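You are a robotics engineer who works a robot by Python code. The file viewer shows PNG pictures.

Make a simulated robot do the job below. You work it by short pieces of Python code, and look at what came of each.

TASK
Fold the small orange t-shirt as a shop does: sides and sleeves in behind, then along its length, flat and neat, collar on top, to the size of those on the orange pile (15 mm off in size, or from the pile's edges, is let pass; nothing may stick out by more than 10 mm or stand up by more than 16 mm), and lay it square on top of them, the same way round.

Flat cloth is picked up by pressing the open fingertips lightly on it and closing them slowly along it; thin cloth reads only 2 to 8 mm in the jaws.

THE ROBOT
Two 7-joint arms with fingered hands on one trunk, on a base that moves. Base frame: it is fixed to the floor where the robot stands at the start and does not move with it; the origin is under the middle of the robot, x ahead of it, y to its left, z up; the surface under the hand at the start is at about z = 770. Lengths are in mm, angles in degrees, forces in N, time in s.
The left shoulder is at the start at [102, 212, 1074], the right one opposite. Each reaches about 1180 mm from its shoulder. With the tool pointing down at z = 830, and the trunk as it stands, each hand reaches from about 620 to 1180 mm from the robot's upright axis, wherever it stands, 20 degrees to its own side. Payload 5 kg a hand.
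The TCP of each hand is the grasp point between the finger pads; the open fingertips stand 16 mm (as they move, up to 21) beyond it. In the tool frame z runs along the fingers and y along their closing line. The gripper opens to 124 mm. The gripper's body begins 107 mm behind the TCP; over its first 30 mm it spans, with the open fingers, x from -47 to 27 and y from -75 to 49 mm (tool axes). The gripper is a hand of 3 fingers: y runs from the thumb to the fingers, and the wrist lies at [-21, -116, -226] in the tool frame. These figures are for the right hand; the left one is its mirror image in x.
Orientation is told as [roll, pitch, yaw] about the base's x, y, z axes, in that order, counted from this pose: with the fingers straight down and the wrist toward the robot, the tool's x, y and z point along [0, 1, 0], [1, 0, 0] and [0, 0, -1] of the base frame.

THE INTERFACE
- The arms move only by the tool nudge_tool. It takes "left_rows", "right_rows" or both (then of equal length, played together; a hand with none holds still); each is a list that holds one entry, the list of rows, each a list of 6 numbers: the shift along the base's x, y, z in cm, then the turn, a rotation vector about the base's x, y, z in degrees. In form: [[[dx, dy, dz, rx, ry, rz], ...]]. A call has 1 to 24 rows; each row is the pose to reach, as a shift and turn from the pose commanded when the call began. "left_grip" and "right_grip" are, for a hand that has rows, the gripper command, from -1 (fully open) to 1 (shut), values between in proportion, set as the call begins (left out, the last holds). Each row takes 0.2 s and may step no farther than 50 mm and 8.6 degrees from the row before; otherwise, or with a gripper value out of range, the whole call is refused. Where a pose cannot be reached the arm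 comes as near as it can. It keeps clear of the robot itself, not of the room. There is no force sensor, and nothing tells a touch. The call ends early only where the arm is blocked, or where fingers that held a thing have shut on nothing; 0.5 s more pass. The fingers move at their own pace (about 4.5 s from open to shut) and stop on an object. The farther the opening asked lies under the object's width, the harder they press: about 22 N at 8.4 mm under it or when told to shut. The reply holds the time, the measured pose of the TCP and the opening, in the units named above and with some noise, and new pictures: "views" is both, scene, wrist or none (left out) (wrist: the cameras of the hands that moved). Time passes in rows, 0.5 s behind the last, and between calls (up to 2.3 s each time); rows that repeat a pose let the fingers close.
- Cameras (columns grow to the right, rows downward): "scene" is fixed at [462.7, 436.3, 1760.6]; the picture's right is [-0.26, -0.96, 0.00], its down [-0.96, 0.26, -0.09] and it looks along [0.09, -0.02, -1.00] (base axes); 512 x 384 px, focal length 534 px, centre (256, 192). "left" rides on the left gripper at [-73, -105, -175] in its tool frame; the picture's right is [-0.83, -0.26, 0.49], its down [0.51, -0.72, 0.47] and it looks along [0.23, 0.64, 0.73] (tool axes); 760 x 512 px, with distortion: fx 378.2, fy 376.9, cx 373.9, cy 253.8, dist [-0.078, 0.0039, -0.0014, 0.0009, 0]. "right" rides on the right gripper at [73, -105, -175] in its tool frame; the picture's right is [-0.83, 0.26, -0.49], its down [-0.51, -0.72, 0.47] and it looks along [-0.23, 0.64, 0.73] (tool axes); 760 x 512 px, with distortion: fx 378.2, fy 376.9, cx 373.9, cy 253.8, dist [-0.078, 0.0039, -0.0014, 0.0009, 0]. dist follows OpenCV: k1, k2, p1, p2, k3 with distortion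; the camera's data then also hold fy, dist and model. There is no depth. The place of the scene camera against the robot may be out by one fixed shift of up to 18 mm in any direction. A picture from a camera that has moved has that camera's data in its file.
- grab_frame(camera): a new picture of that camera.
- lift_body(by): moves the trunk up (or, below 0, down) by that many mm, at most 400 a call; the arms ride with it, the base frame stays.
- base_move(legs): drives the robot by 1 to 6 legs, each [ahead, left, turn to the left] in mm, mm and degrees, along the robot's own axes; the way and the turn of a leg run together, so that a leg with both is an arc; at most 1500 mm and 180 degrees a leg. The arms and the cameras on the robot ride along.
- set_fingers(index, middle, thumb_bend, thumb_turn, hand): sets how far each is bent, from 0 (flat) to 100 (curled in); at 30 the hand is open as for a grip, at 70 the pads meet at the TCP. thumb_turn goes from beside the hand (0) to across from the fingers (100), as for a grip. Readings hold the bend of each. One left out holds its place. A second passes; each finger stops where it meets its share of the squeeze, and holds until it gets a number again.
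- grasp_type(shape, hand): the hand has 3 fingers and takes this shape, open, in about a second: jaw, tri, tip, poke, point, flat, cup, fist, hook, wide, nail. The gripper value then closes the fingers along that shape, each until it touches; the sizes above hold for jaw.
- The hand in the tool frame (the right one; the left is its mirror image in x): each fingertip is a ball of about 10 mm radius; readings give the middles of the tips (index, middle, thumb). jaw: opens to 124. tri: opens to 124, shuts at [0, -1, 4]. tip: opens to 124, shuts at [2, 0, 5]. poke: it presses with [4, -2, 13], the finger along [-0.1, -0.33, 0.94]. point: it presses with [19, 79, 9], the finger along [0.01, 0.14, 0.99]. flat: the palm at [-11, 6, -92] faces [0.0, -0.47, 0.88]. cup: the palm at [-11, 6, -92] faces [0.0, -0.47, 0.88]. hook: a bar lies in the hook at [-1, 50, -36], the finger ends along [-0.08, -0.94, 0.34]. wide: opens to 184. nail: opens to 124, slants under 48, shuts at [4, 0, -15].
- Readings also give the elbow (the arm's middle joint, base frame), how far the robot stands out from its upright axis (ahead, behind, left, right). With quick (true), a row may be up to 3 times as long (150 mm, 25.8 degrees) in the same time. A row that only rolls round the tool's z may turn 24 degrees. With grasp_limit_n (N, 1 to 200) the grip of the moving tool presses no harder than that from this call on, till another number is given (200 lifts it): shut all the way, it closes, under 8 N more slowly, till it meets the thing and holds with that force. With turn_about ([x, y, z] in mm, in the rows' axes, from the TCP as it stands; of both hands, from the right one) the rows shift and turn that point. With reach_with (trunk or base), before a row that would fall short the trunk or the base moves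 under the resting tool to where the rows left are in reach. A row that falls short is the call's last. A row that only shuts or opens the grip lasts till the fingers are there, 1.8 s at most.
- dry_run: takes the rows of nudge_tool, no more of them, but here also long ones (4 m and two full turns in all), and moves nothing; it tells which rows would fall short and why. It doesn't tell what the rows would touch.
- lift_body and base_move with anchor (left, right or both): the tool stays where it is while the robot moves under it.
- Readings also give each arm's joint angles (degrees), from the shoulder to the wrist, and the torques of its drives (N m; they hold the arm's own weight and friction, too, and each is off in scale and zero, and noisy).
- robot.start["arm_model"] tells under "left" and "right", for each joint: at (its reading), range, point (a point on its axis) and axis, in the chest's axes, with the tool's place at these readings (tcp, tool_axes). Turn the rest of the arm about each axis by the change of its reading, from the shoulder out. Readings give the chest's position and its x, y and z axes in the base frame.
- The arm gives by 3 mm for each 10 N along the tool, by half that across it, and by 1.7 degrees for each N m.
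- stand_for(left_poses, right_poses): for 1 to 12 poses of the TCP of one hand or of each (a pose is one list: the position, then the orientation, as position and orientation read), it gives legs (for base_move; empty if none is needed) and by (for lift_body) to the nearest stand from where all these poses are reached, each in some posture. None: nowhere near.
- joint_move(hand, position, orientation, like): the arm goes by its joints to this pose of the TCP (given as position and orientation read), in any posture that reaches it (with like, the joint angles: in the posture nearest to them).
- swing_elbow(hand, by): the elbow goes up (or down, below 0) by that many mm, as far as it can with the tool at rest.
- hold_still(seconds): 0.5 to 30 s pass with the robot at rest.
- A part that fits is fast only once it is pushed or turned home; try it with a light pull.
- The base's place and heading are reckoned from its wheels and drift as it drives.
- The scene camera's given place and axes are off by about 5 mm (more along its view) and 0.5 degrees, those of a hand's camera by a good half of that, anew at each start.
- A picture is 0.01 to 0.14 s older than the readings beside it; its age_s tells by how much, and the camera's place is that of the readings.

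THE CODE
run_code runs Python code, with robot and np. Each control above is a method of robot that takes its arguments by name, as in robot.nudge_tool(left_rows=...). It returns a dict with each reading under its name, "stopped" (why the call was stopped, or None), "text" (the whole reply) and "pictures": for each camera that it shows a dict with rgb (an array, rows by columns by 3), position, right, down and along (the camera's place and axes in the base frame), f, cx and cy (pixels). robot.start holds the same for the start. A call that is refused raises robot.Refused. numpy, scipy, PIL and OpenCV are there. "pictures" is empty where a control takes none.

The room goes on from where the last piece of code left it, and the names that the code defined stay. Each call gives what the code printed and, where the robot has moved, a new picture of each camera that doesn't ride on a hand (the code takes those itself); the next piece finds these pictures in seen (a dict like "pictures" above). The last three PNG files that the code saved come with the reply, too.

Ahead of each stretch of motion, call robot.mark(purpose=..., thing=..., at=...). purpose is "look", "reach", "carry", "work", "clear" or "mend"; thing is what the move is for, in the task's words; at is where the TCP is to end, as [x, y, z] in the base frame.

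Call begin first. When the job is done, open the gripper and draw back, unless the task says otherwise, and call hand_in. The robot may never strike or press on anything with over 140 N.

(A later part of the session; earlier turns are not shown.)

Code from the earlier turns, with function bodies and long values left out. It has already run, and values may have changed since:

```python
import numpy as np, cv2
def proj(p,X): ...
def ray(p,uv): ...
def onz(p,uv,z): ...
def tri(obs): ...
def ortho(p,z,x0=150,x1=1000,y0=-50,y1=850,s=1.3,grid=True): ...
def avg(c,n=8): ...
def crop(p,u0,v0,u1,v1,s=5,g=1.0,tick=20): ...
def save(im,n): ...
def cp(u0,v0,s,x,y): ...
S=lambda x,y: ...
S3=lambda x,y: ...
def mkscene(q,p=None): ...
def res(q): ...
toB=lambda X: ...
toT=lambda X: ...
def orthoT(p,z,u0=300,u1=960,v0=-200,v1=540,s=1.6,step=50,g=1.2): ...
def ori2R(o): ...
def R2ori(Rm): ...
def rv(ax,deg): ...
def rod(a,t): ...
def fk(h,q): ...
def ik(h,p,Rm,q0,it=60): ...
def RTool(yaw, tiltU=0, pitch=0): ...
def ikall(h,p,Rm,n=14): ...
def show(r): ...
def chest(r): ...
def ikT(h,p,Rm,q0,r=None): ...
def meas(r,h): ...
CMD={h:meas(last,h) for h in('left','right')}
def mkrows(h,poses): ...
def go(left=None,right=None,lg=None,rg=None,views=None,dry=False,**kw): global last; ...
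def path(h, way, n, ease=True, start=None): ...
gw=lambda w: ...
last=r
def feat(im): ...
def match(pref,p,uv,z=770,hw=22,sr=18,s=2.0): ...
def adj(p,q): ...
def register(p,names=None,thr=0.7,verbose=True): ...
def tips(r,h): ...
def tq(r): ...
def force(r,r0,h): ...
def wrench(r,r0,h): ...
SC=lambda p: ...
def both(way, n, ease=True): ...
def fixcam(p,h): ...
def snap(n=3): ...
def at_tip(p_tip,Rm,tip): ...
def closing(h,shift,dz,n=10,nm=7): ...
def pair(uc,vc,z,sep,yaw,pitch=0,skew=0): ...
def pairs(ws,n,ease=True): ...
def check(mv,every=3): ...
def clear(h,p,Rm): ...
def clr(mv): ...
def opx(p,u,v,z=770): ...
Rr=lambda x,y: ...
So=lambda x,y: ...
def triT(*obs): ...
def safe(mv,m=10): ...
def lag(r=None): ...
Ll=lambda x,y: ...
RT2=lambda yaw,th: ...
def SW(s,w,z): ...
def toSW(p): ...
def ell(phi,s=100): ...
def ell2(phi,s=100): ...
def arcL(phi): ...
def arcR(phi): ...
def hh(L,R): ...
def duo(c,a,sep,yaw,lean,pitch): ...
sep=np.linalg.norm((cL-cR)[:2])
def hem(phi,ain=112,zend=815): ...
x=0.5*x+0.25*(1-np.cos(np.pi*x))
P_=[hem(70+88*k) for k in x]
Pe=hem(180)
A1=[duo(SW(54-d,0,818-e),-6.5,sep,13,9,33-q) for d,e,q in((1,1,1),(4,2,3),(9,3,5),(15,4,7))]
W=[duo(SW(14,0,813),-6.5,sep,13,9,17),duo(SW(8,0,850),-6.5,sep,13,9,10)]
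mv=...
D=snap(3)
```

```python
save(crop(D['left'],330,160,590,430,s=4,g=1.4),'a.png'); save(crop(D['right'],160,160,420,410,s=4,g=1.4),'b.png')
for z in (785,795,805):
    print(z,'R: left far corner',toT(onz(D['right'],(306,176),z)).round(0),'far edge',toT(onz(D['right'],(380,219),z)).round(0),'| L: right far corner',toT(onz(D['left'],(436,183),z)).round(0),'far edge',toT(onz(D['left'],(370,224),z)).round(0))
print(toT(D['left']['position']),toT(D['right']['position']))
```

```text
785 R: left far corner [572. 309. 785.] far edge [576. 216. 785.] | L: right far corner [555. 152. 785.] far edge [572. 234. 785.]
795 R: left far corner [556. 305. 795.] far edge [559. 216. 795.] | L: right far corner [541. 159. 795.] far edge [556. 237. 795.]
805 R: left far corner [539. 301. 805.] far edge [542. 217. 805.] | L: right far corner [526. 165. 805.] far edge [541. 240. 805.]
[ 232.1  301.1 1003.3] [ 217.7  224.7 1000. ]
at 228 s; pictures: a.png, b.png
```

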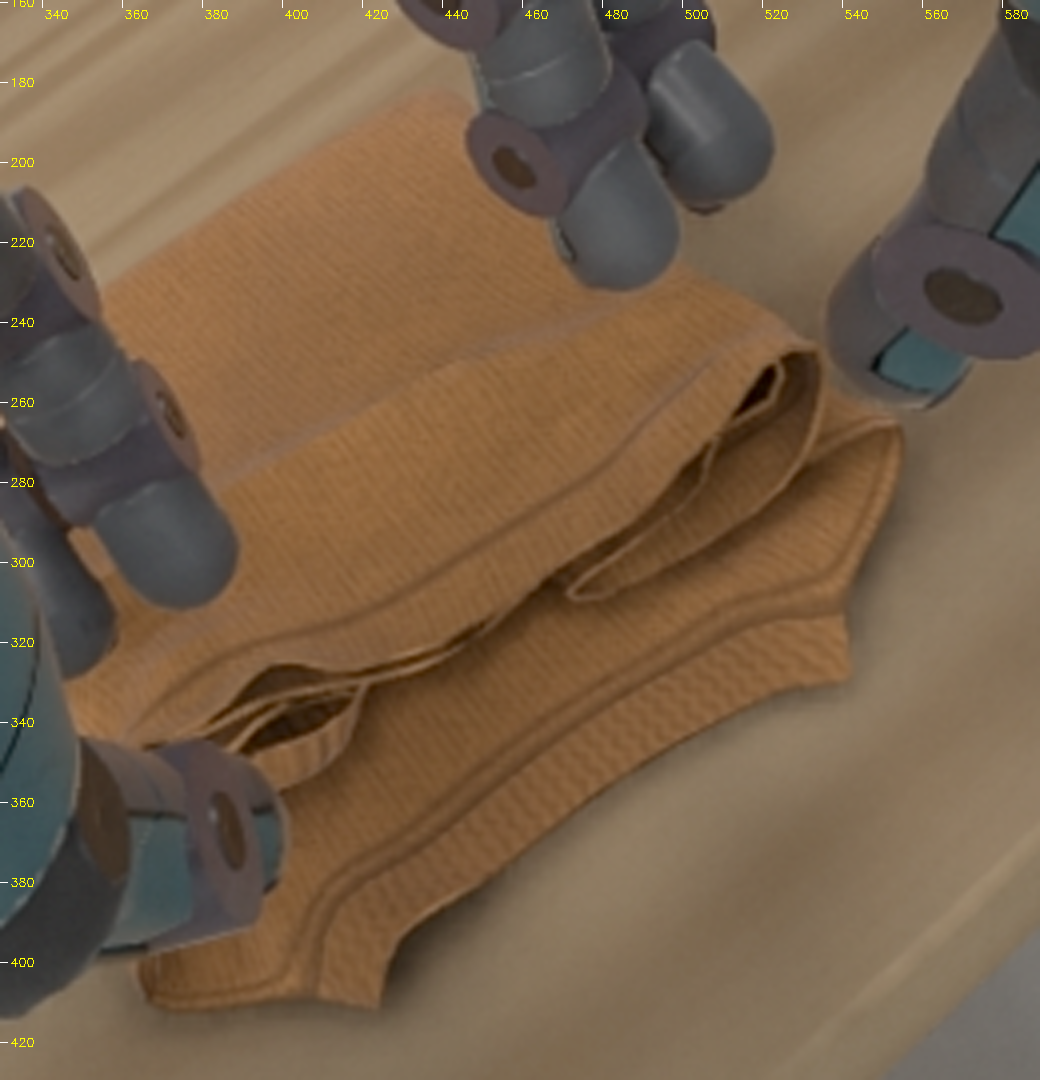

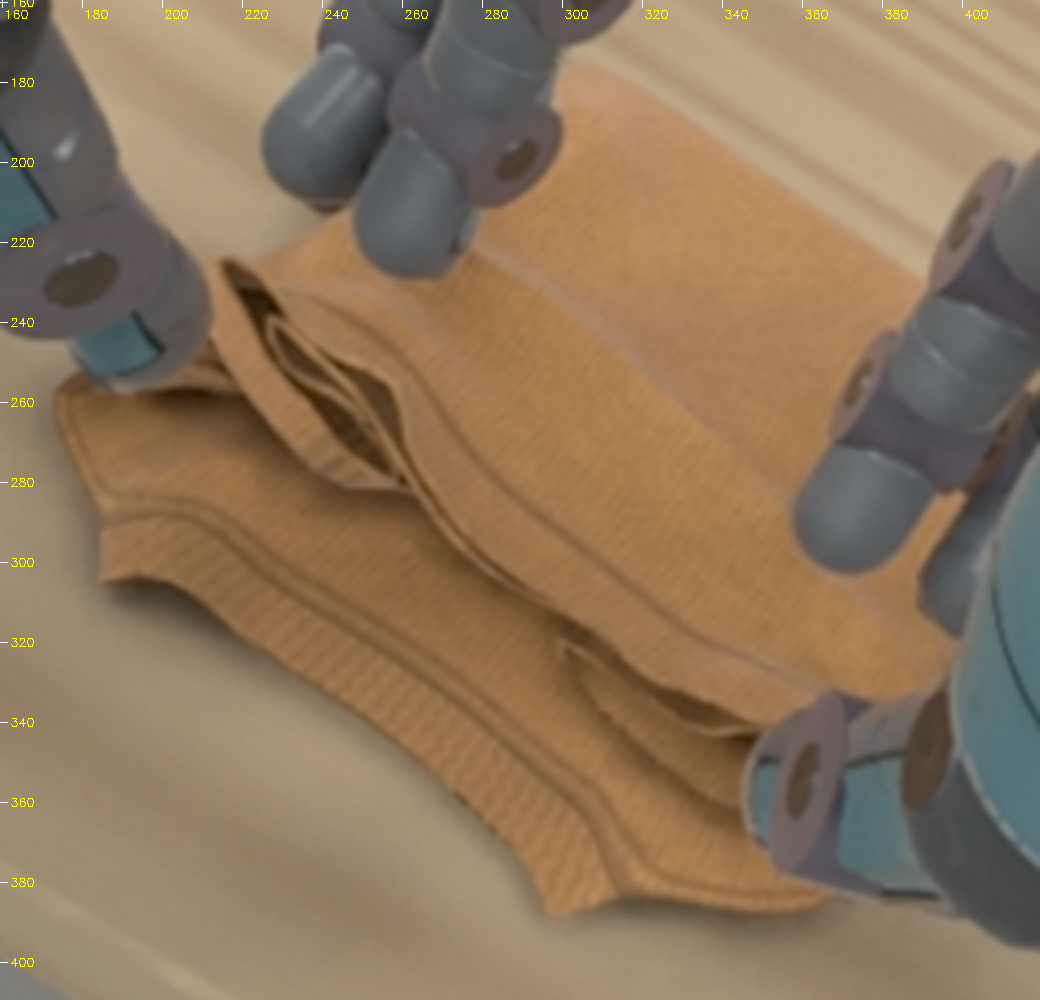

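```python
for a in [(120,8,10),(122,12,6),(118,11,8),(116,10,9)]: print(a,hh(*duo(SW(187,0,800),-6.5,*a,0)))
G=(118,11,8)
W=[duo(SW(187,0,790),-6.5,*G,-10),duo(SW(177,0,795),-6.5,*G,8),duo([590,205,880],-6,*G,10),duo([690,125,985],-4,*G,20),duo([800,10,1015],-2,*G,35),duo([885,-60,1000],-1,*G,42),duo([810,-60,905],-1,*G,45),duo([722,-60,824],-1,*G,48)]
mv=dict(left=path('left',[w[0] for w in W],24,ease=False),right=path('right',[w[1] for w in W],24,ease=False))
clr(mv); check(mv,2); print(go(**mv,dry=True))
for w in W: print({k:round(v) for k,v in clear('left',*w[0]).items()},{k:round(v) for k,v in clear('right',*w[1]).items()})
```

```text
(120, 8, 10) (19, 7, 7)
(122, 12, 6) (13, 7, 7)
(118, 11, 8) (17, 7, 7)
(116, 10, 9) (17, 7, 7)
left {'shelf': 73, 'wall': 25, 'table': 39}
right {'shelf': 194, 'wall': 27, 'table': 39}
left 0/20 0/36 0/39 0/33 0/34 0/37 0/42 0/46 0/36 0/32 0/35 0/37 0/38 [ 62.  15. -59.  92. -34. -33.  67.] [163. 376. 849.]
right 0/16 0/29 0/31 0/26 0/25 0/26 0/29 0/33 0/42 0/48 0/42 0/37 0/35 [ 33.  37. -19. 109. -29. -29.  61.] [ 124. -444.  842.]
every row is in reach
left fingertips at the last pose, as now bent (base frame): [[717.0, 171.0, 837.0], [718.0, 194.0, 838.0], [688.0, 181.0, 806.0]]
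right fingertips at the last pose, as now bent (base frame): [[738.0, 81.0, 837.0], [749.0, 60.0, 839.0], [717.0, 59.0, 806.0]]
{'shelf': 148, 'wall': 296, 'table': 63} {'shelf': 229, 'wall': 310, 'table': 63}
{'shelf': 174, 'wall': 328, 'table': 56} {'shelf': 248, 'wall': 342, 'table': 56}
{'shelf': 101, 'wall': 287, 'table': 139} {'shelf': 199, 'wall': 299, 'table': 139}
{'shelf': 85, 'wall': 197, 'table': 234} {'shelf': 233, 'wall': 204, 'table': 234}
{'shelf': 148, 'wall': 101, 'table': 247} {'shelf': 336, 'wall': 104, 'table': 247}
{'shelf': 186, 'wall': 22, 'table': 223} {'shelf': 392, 'wall': 24, 'table': 223}
{'shelf': 223, 'wall': 100, 'table': 124} {'shelf': 417, 'wall': 102, 'table': 124}
{'shelf': 298, 'wall': 191, 'table': 39} {'shelf': 440, 'wall': 193, 'table': 39}
at 228 s; pictures: scene
```

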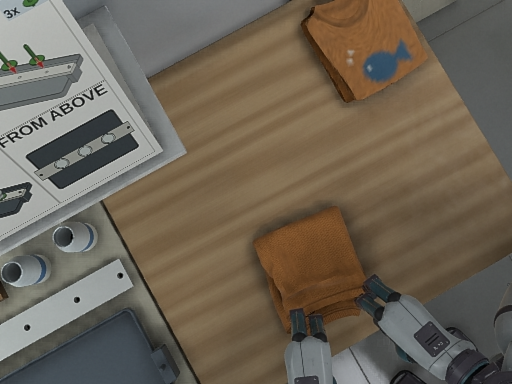

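```python
def onwall(p,uv):
    o=toT(p['position']); d=toT(onz(p,uv,p['position'][2]-100))-o
    return o+d*(941-o[0])/d[0]
print([onwall(D['right'],uv).round(0) for uv in [(727,9),(682,60),(715,92),(759,50)]])
G=(120,10,10)
L,R=duo(SW(185,3,826),-6.5,*G,-6)
mv=dict(left=path('left',[(SW(100,61,848),duo([0,0,0],-6.5,*G,2)[0][1]),L],9),right=path('right',[(SW(100,-58,848),duo([0,0,0],-6.5,*G,2)[1][1]),R],9)); safe(mv)
robot.mark(purpose='reach',thing='fold edge of the folded small orange t-shirt',at=list(map(float,toB(L[0]-[0,0,38]))))
r=go(**mv,lg=gw(27),rg=gw(27)); lag()
D=snap(3)
a=orthoT(D['left'],790,490,630,110,350,s=4,step=10,g=1.5); b=orthoT(D['right'],790,490,630,110,350,s=4,step=10,g=1.5)
save(np.vstack([a,b]),'a.png'); save(D['left']['rgb'],'b.png'); save(D['right']['rgb'],'c.png')
for h in('left','right'):
    p,Rm=meas(last,h); print(h,[(p+Rm@np.array(t)).round(1) for t in last[h+'_fingertips']],toT(D[h]['position']))
```

```text
[array([ 941.,  -60., 1184.]), array([ 941.,  -59., 1098.]), array([ 941., -136., 1092.]), array([ 941., -141., 1171.])]
left {'shelf': 128, 'wall': 302, 'table': 97}
right {'shelf': 218, 'wall': 316, 'table': 97}
left 0/11 0/24 0/39 [ 80.  50. -62. 105.  63. -58.  26.] [ 105.  619. 1035.]
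right 0/11 0/15 0/30 [ 89.  33. -79. 114.  32. -83.  91.] [ 409. -339. 1032.]
left T [561.1 290.5 826.5] ori [-11.0, 3.2, -1.9] w 27.3 q [ 74.  47. -53. 105.  61. -63.  22.] elb [ 100.  602. 1000.]
right T [545.9 171.2 827.2] ori [10.8, 2.8, 17.6] w 25.7 q [ 70.  27. -57. 114.  22. -92.  74.] elb [ 342. -307.  915.]
t 230.0 stopped None
 lag left [ 0.2 -0.2  0.5]
 lag right [-1.4 -0.3  1.2]
left [array([580.8, 275.4, 823.1]), array([586.9, 298.3, 817.2]), array([537.9, 297.8, 825. ])] [ 459.7  279.1 1016.7]
right [array([567.9, 182.4, 823. ]), array([569. , 158.6, 818.9]), array([521.4, 170.3, 824.6])] [ 443.9  203.4 1014.5]
at 230 s; pictures: scene, a.png, b.png, c.png
```

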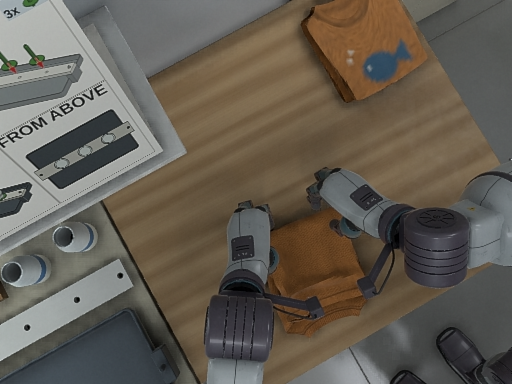

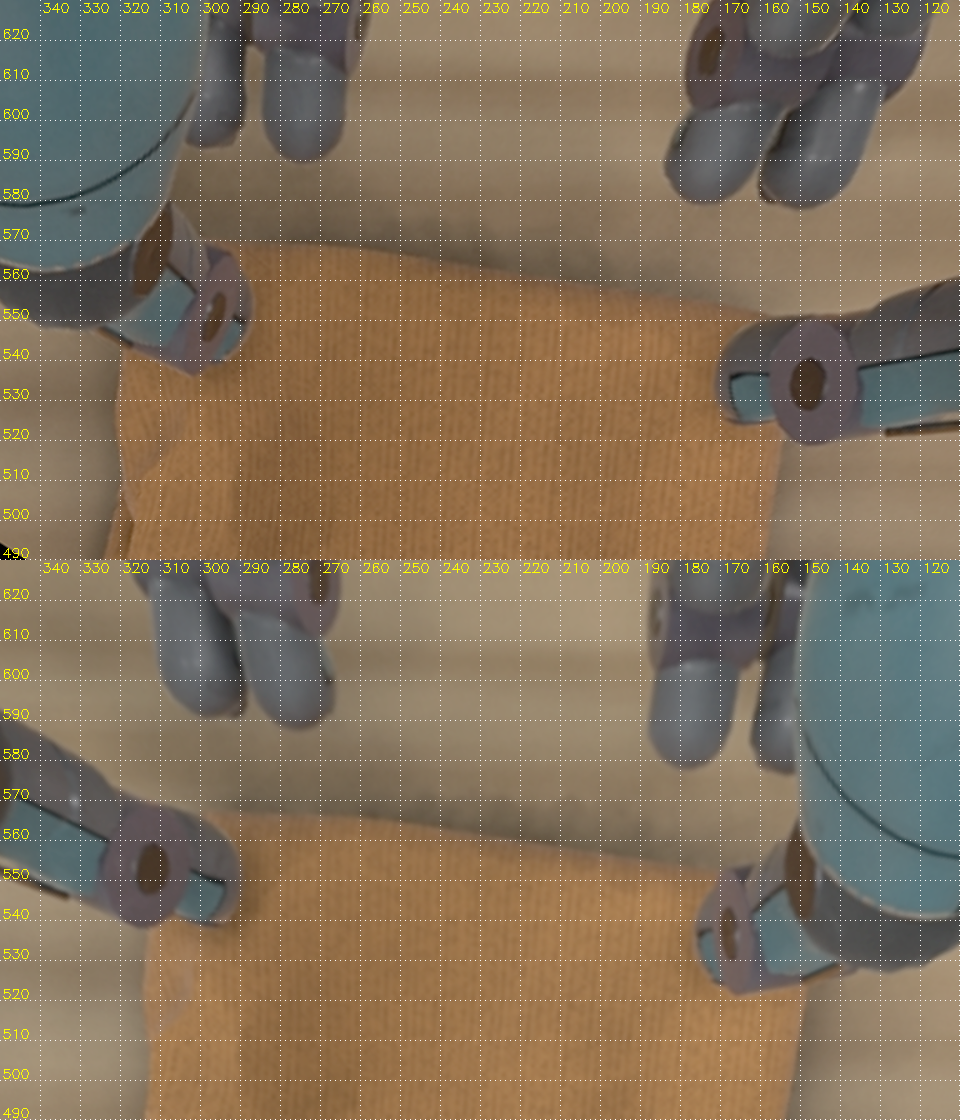

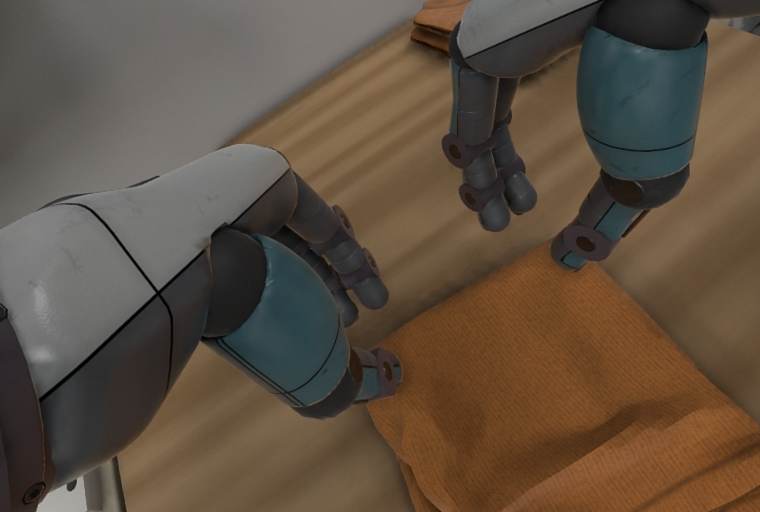

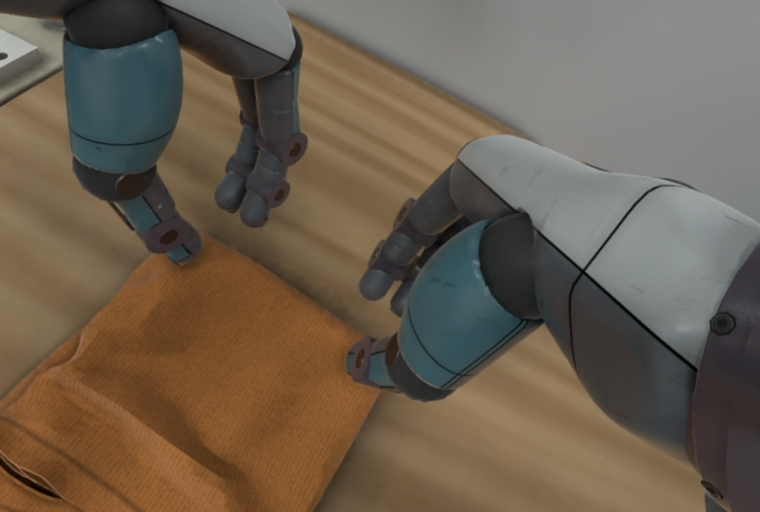

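```python
pl,Rl=CMD['left']; pr,Rr=CMD['right']
mv=dict(left=path('left',[(np.array([pl[0]+0.5,pl[1],787.]),Rl)],6),right=path('right',[(np.array([pr[0]-2,pr[1]+3,785.5]),Rr)],6)); safe(mv)
r=go(**mv); lag()
D=snap(2)
save(crop(D['left'],300,150,660,460,s=3,g=1.5),'a.png'); save(crop(D['right'],100,150,460,460,s=3,g=1.5),'b.png')
```

```text
left {'shelf': 131, 'wall': 301, 'table': 58}
right {'shelf': 220, 'wall': 317, 'table': 56}
left 0/39 0/41 0/41 [ 77.  48. -61. 103.  61. -56.  24.] [ 100.  610. 1015.]
right 0/30 0/32 0/33 [ 83.  32. -77. 111.  28. -81.  89.] [ 390. -334.  993.]
left T [561.5 290.6 790.8] ori [-10.9, 3.2, -1.9] w 28.6 q [ 72.  46. -54. 103.  59. -60.  21.] elb [ 96. 597. 989.]
right T [544.  173.8 788.5] ori [10.8, 2.8, 17.6] w 26.3 q [ 68.  27. -59. 112.  20. -88.  75.] elb [ 330. -310.  904.]
t 231.6 stopped None
 lag left [ 0.1 -0.1  3.8]
 lag right [-1.3 -0.6  3. ]
at 232 s; pictures: scene, a.png, b.png
```

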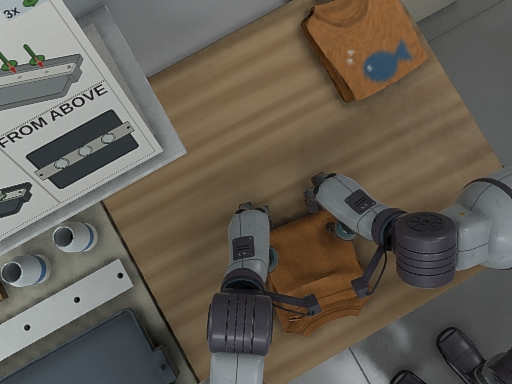

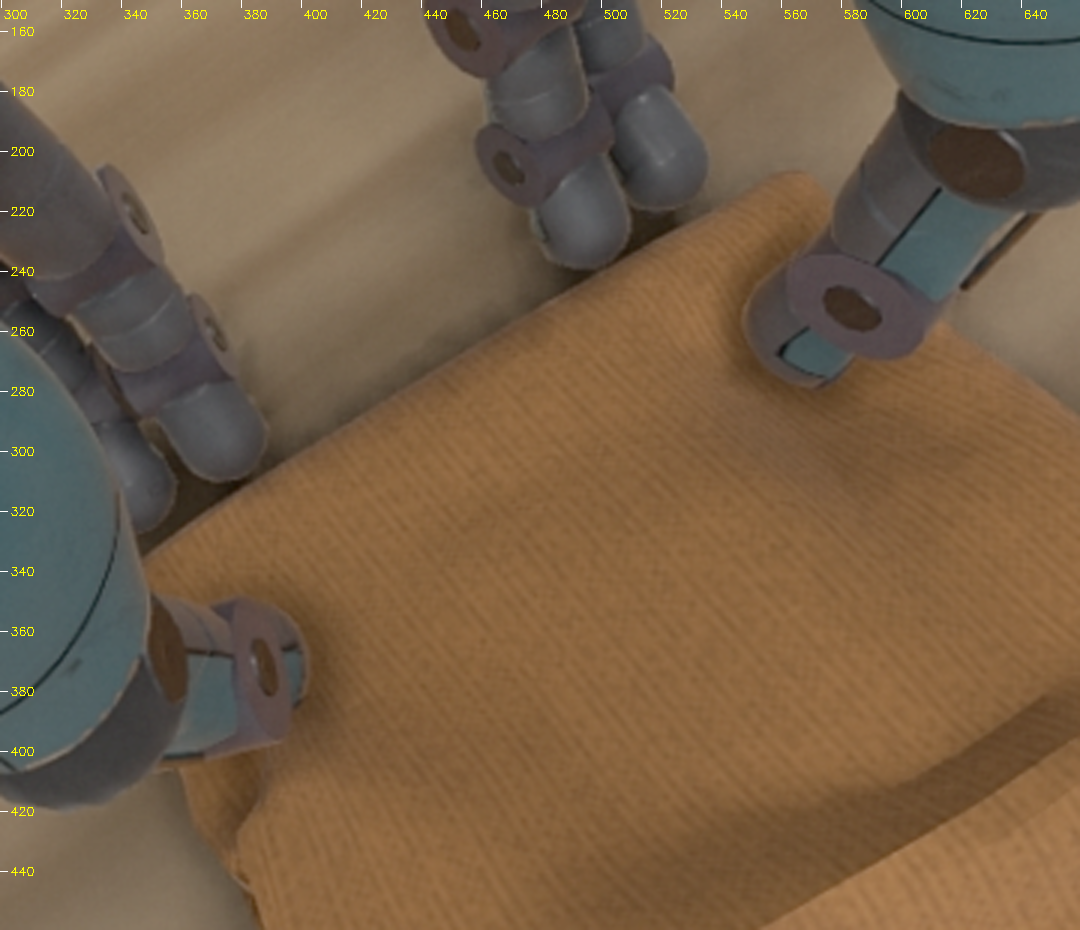

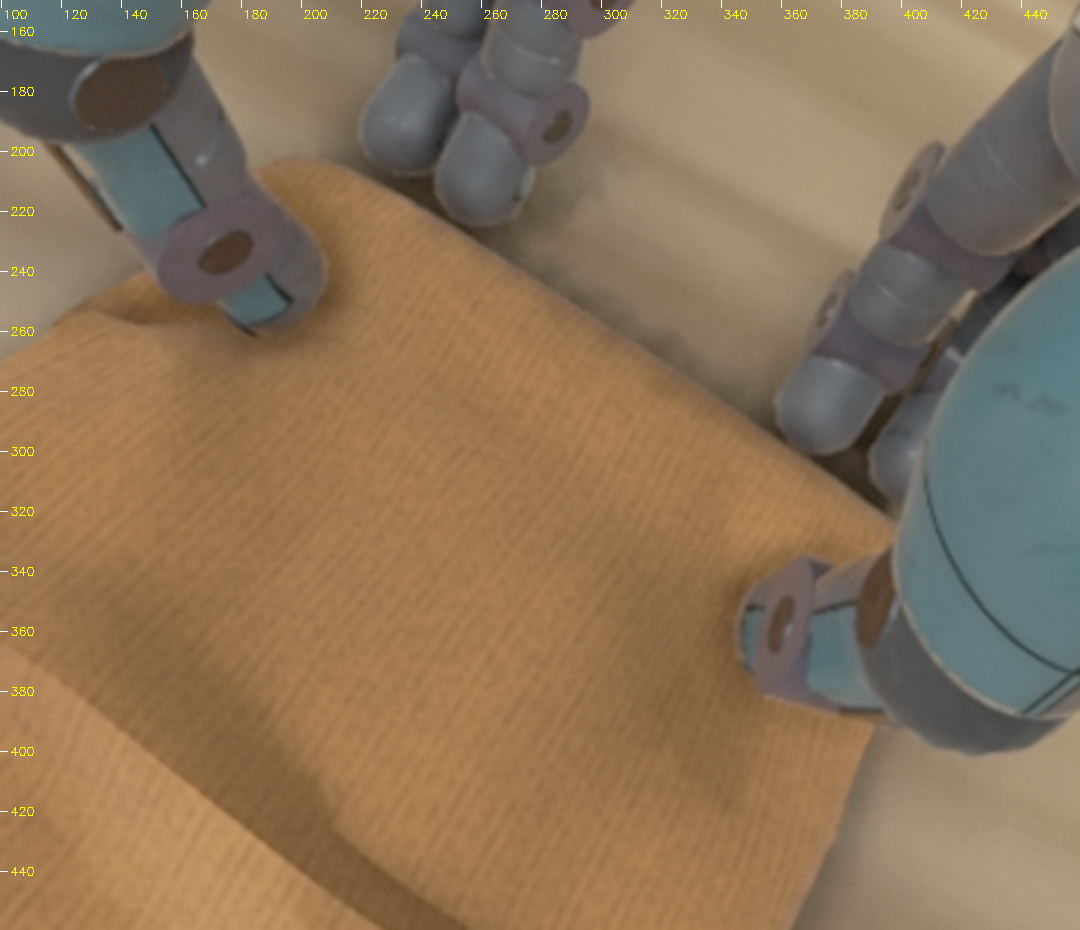

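```python
def cl(h,shift):
    rows=closing(h,shift,0,n=9,nm=6)
    return [(p+[0,0,2.5*min(1,(i+1)/6)],Rm) for i,(p,Rm) in enumerate(rows)]
mv=dict(left=cl('left',-13),right=cl('right',-12))
robot.mark(purpose='reach',thing='fold edge of the folded small orange t-shirt',at=list(map(float,toB(mv['left'][-1][0]))))
r=go(**mv,lg=1,rg=1); lag()
D=snap(2)
save(crop(D['left'],300,150,660,460,s=3,g=1.5),'a.png'); save(crop(D['right'],100,150,460,460,s=3,g=1.5),'b.png')
print(last['left_fingertips'],last['right_fingertips'])
```

```text
left T [549.  293.7 792.6] ori [-10.9, 3.1, -1.8] w 0.0 q [ 71.  48. -54. 105.  59. -60.  22.] elb [ 84. 604. 991.]
right T [532.9 173.6 790.2] ori [10.9, 2.8, 17.6] w 0.0 q [ 68.  27. -59. 113.  19. -89.  76.] elb [ 327. -311.  900.]
t 233.9 stopped None
 lag left [ 0.1 -0.6  3.1]
 lag right [-0.4 -0.2  2.2]
[[-9.5, 7.2, 6.3], [15.3, 6.1, 5.4], [-0.4, -13.5, 3.5]] [[9.2, 7.0, 5.5], [-15.1, 6.2, 5.5], [1.6, -14.0, 5.1]]
at 234 s; pictures: scene, a.png, b.png
```

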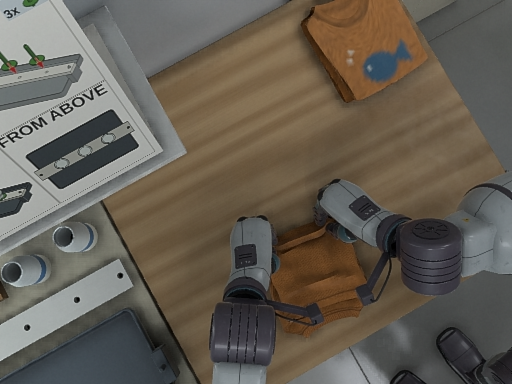

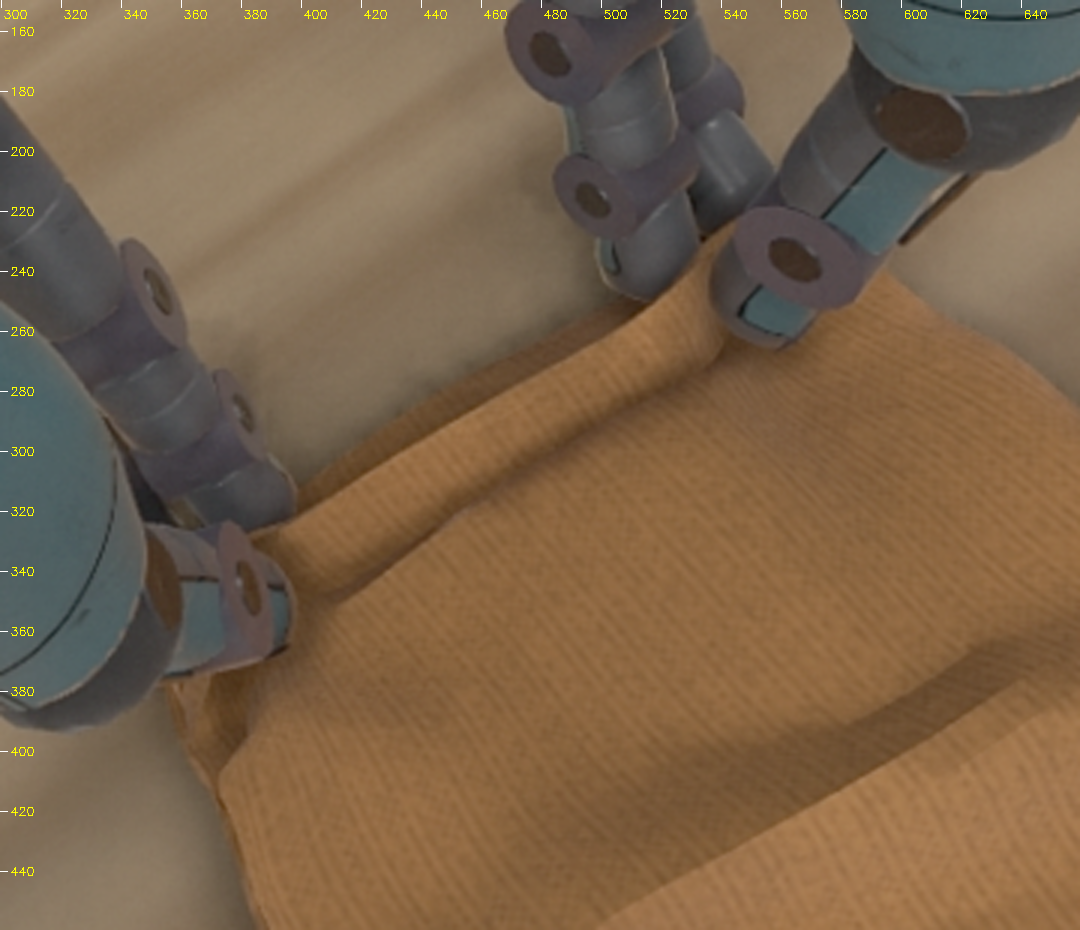

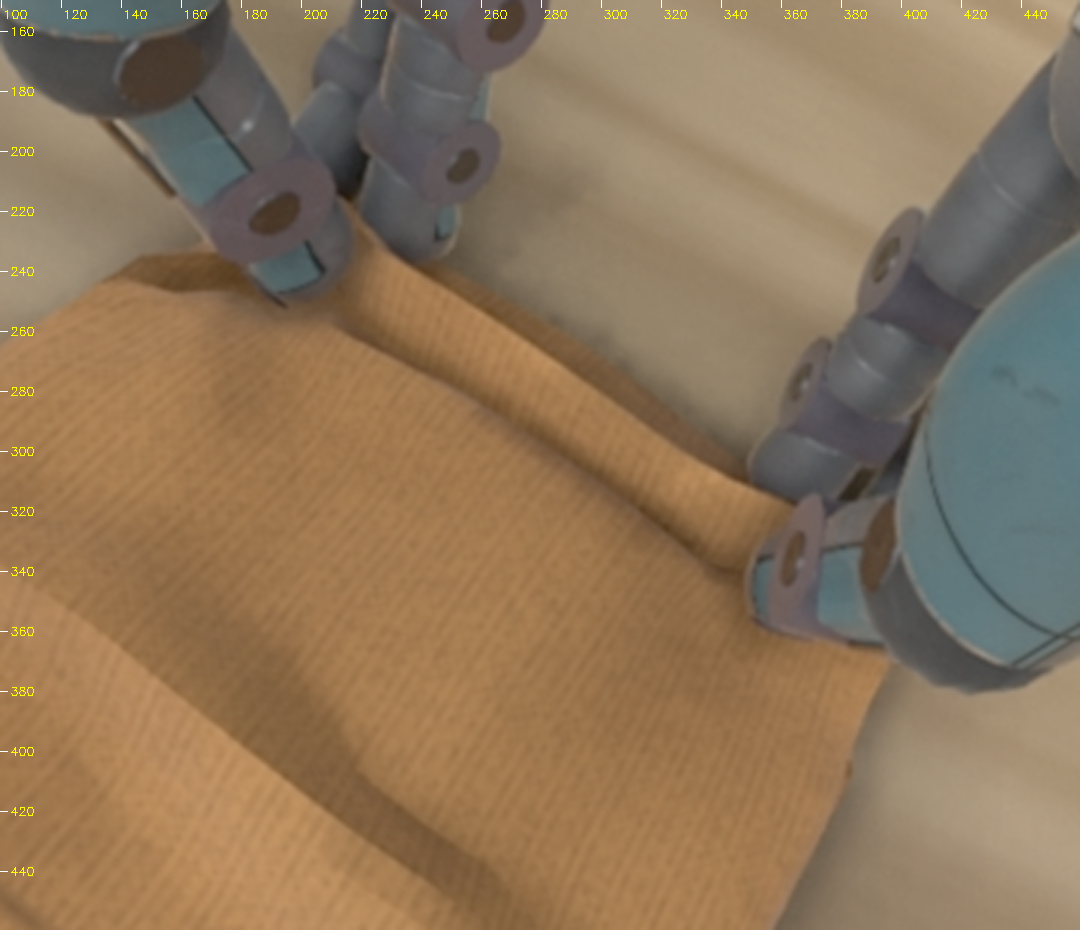

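```python
cL,cR=CMD['left'][0],CMD['right'][0]; print(cL,cR,np.degrees(np.arctan2(-(cL-cR)[0],(cL-cR)[1])))
G=(119.5,10,10)
W=[duo([536,233,835],-7,*G,0),duo([548,215,905],-6,*G,9),duo([600,165,985],-4.5,*G,20),duo([665,105,1022],-3,*G,28)]
mv=dict(left=path('left',[w[0] for w in W],16),right=path('right',[w[1] for w in W],16)); safe(mv); print([hh(a,b)[0] for a,b in zip(mv['left'],mv['right'])])
robot.mark(purpose='carry',thing='folded small orange t-shirt, onto the orange pile',at=list(map(float,toB([722,0,824]))))
r=go(**mv); lag()
D=snap(3)
save(D['left']['rgb'],'b.png'); save(D['right']['rgb'],'c.png')
```

```text
[549.  294.3 789.5] [533.4 173.8 788. ] -7.366589300454464
left {'shelf': 106, 'wall': 229, 'table': 71}
right {'shelf': 207, 'wall': 235, 'table': 69}
left 0/37 0/30 0/26 0/28 0/31 [ 83.  38. -55. 113.  30. -53.  44.] [ 181.  559. 1017.]
right 0/29 0/23 0/18 0/18 0/20 [ 85.  47. -61. 124.  11. -78.  72.] [ 363. -444. 1050.]
[29, 28, 27, 26, 26, 27, 27, 27, 27, 27, 27, 27, 27, 27, 27, 27]
left T [ 668.   164.3 1022.4] ori [-4.6, -30.4, 0.2] w 0.0 q [ 78.  34. -48. 113.  30. -56.  37.] elb [178. 536. 980.]
right T [ 660.9   44.9 1022.9] ori [4.8, -30.2, 22.5] w 0.0 q [ 79.  44. -53. 125.  10. -79.  67.] elb [ 352. -430. 1013.]
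t 240.3 stopped None
 lag left [-0.1 -0.4  0.4]
 lag right [-1.  -0.5  0.9]
at 241 s; pictures: scene, b.png, c.png
```

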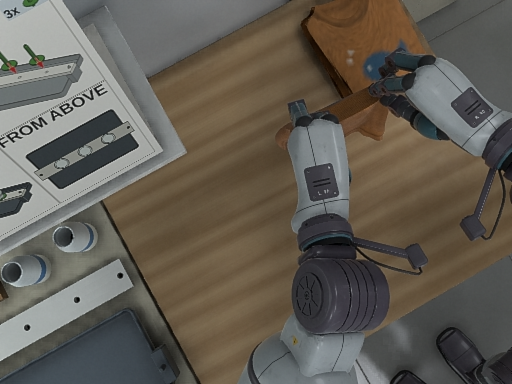

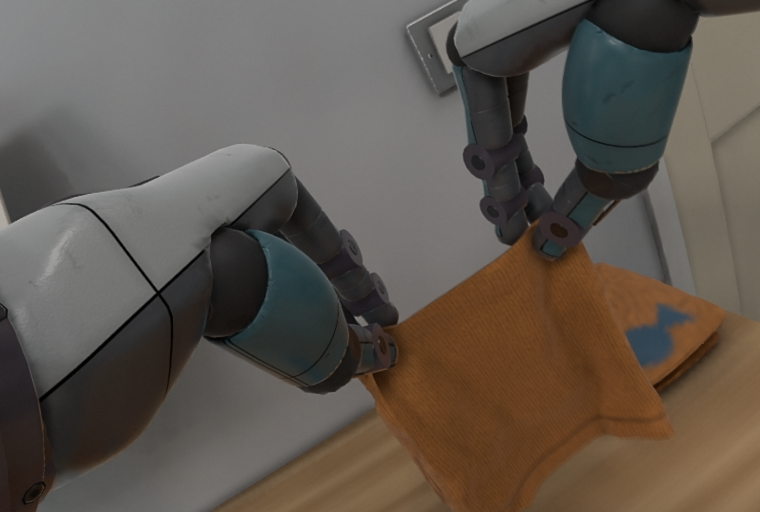

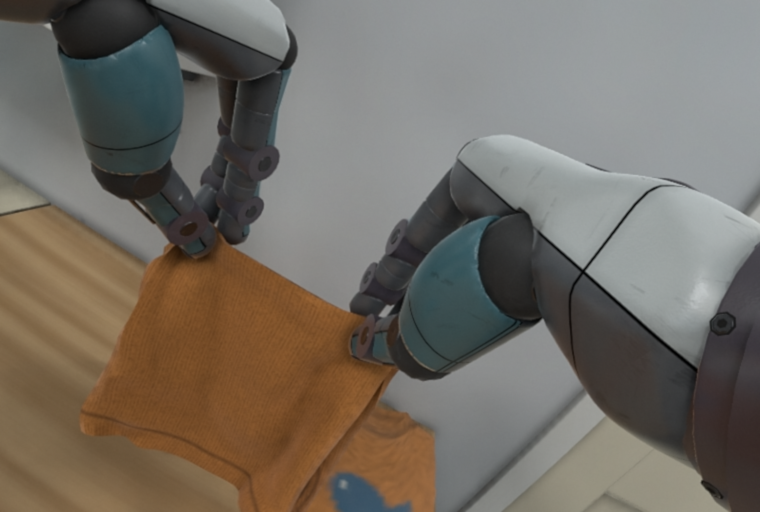

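```python
save(crop(D['scene'],260,60,440,180,s=6,g=1.5),'a.png')
save(crop(D['left'],360,220,720,512,s=3,g=1.6),'b.png'); save(crop(D['right'],60,220,420,512,s=3,g=1.6),'c.png')
print(toT(D['left']['position']),toT(D['right']['position']))
triT((D['left'],(600,417)),(D['right'],(247,474)))
triT((D['left'],(604,433)),(D['right'],(238,484)))
```

```text
[ 477.7  151.2 1123.2] [ 470.9   75.6 1120.9]
[659.3  61.7 862. ] [[0.5, 0.7], [0.5, -0.7]]
[660.1  63.3 844.7] [[-0.2, -0.3], [-0.2, 0.3]]
at 241 s; pictures: a.png, b.png, c.png
```

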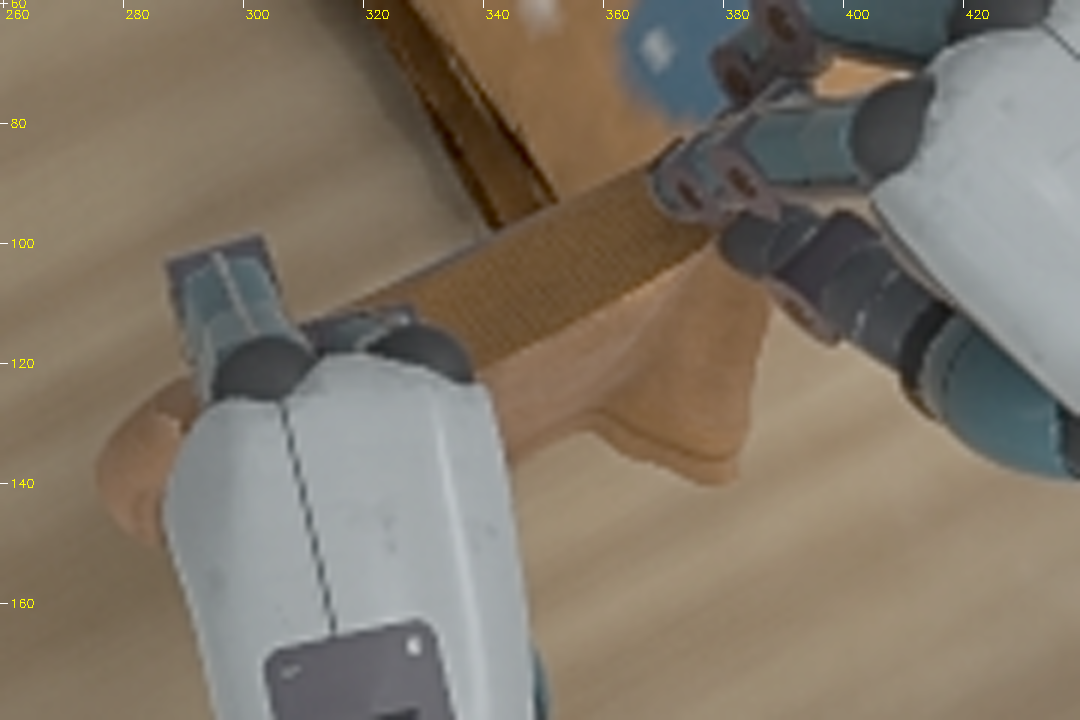

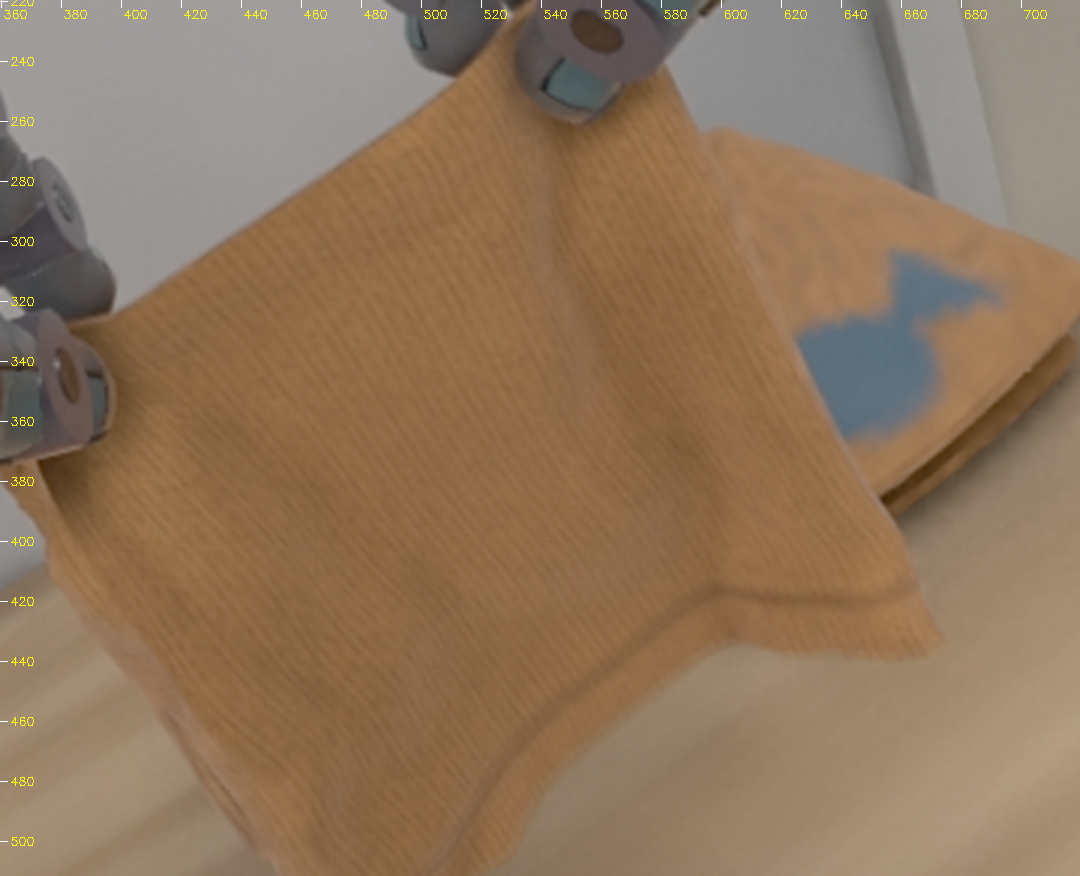

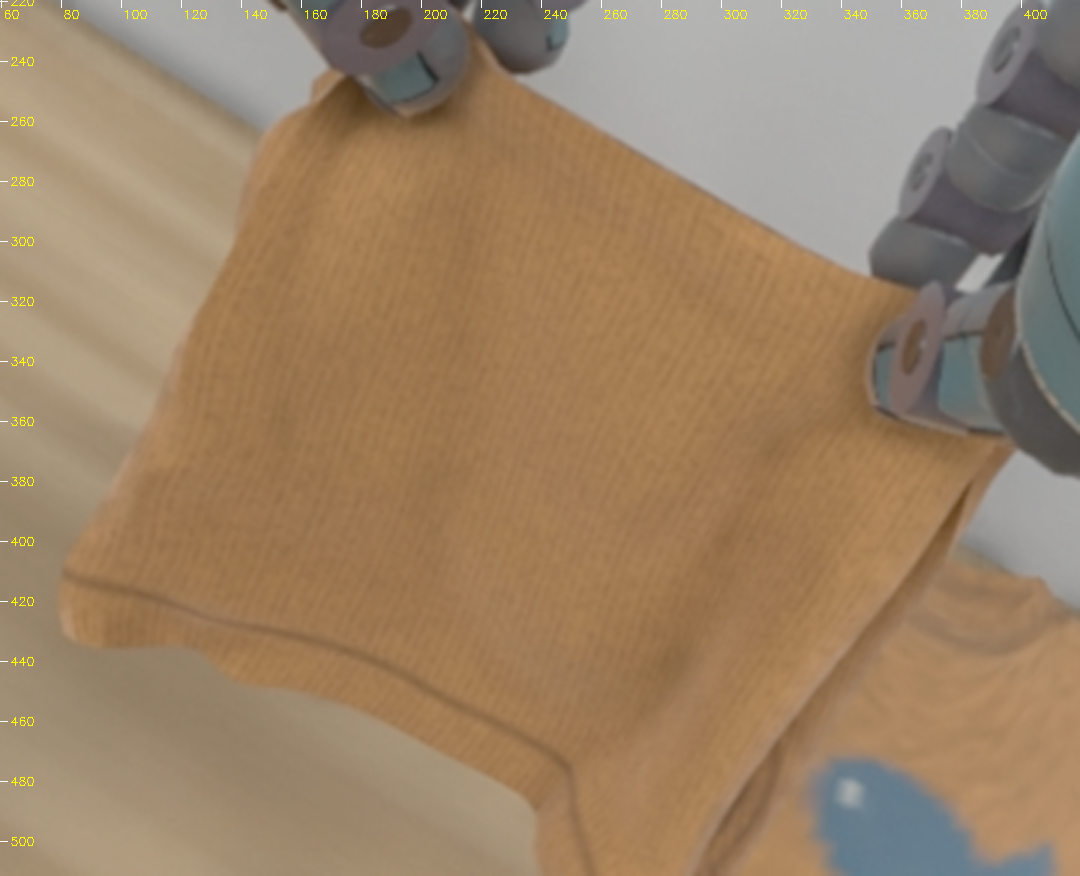

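```python
triT((D['scene'],(357,130.5)),(D['right'],(238,488)))
triT((D['scene'],(357,130.5)),(D['left'],(604,434)))
triT((D['scene'],(380,140)),(D['left'],(668,438)))
triT((D['scene'],(381,136)),(D['left'],(662,417)))
# pile features for registration: fish eye
triT((D['scene'],(369,67.5)),(D['right'],(343,483)))
print(toT(onz(D['scene'],(369,67.5),801)),toT(onz(D['right'],(343,483),801)))
print('left hem corner',[toT(onz(D['right'],(84,433),z)).round(0) for z in (850,865,880)])
save(np.hstack([orthoT(D['right'],800,670,941,-180,60,s=2.2,step=20),orthoT(D['left'],800,670,941,-180,60,s=2.2,step=20)]),'a.png')
```

```text
[650.5  60.9 856.5] [[-0.6, 0.8], [2.5, -0.0]]
[651.3  63.7 857.5] [[-2.2, 1.1], [4.3, -3.9]]
[618.   39.9 864. ] [[-2.4, 0.8], [5.5, -3.8]]
[622.   38.2 879. ] [[-1.7, 0.5], [4.1, -2.7]]
[747.3 -33.7 798.2] [[-0.9, 0.6], [1.8, 0.4]]
[747.  -34.8 801. ] [744.3 -30.8 801. ]
left hem corner [array([631., 171., 850.]), array([622., 166., 865.]), array([614., 161., 880.])]
at 241 s; pictures: a.png
```

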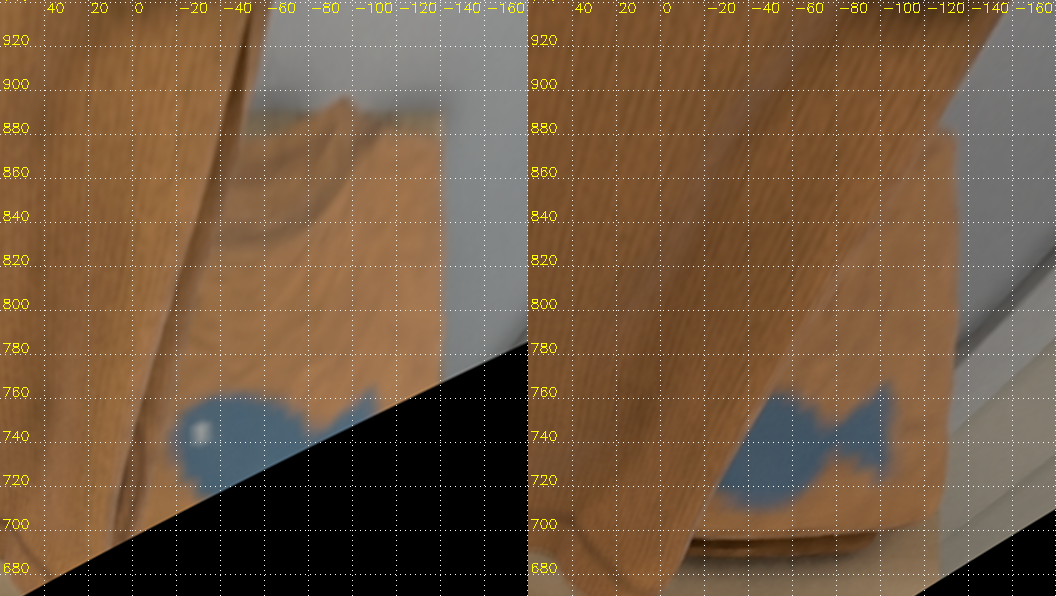

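```python
W=[duo([740,25,1030],-2,*G,35),duo([825,-42,1030],-1,*G,42),duo([884,-54,1018],-0.5,*G,46),duo([888,-54,980],-0.5,*G,46)]
mv=dict(left=path('left',[w[0] for w in W],20),right=path('right',[w[1] for w in W],20)); safe(mv)
r=go(**mv); lag()
D=snap(3)
save(D['left']['rgb'],'b.png'); save(D['right']['rgb'],'c.png')
save(np.hstack([orthoT(D['right'],801,670,941,-180,60,s=2.2,step=20),orthoT(D['left'],801,670,941,-180,60,s=2.2,step=20)]),'a.png')
```

```text
left {'shelf': 121, 'wall': 23, 'table': 197}
right {'shelf': 263, 'wall': 24, 'table': 197}
left 0/31 0/36 0/44 0/38 0/33 0/32 [ 87.   9. -63.  73.  -9. -30.  63.] [309. 358. 998.]
right 0/20 0/22 0/28 0/37 0/48 0/50 [ 64.  42. -31.  94.   1. -32.  49.] [ 298. -436.  947.]
left T [888.7   5.5 980.2] ori [0.5, -48.0, -0.6] w 0.0 q [ 80.   4. -49.  73.  -5. -29.  43.] elb [289. 316. 949.]
right T [ 886.5 -113.7  981. ] ori [-0.6, -47.9, 28.3] w 0.0 q [ 72.  49. -46.  94.  -7. -33.  68.] elb [ 314. -474. 1007.]
t 247.1 stopped None
 lag left [ 0.2 -0.3  0.2]
 lag right [-1.   0.1  1. ]
at 248 s; pictures: scene, b.png, c.png, a.png
```

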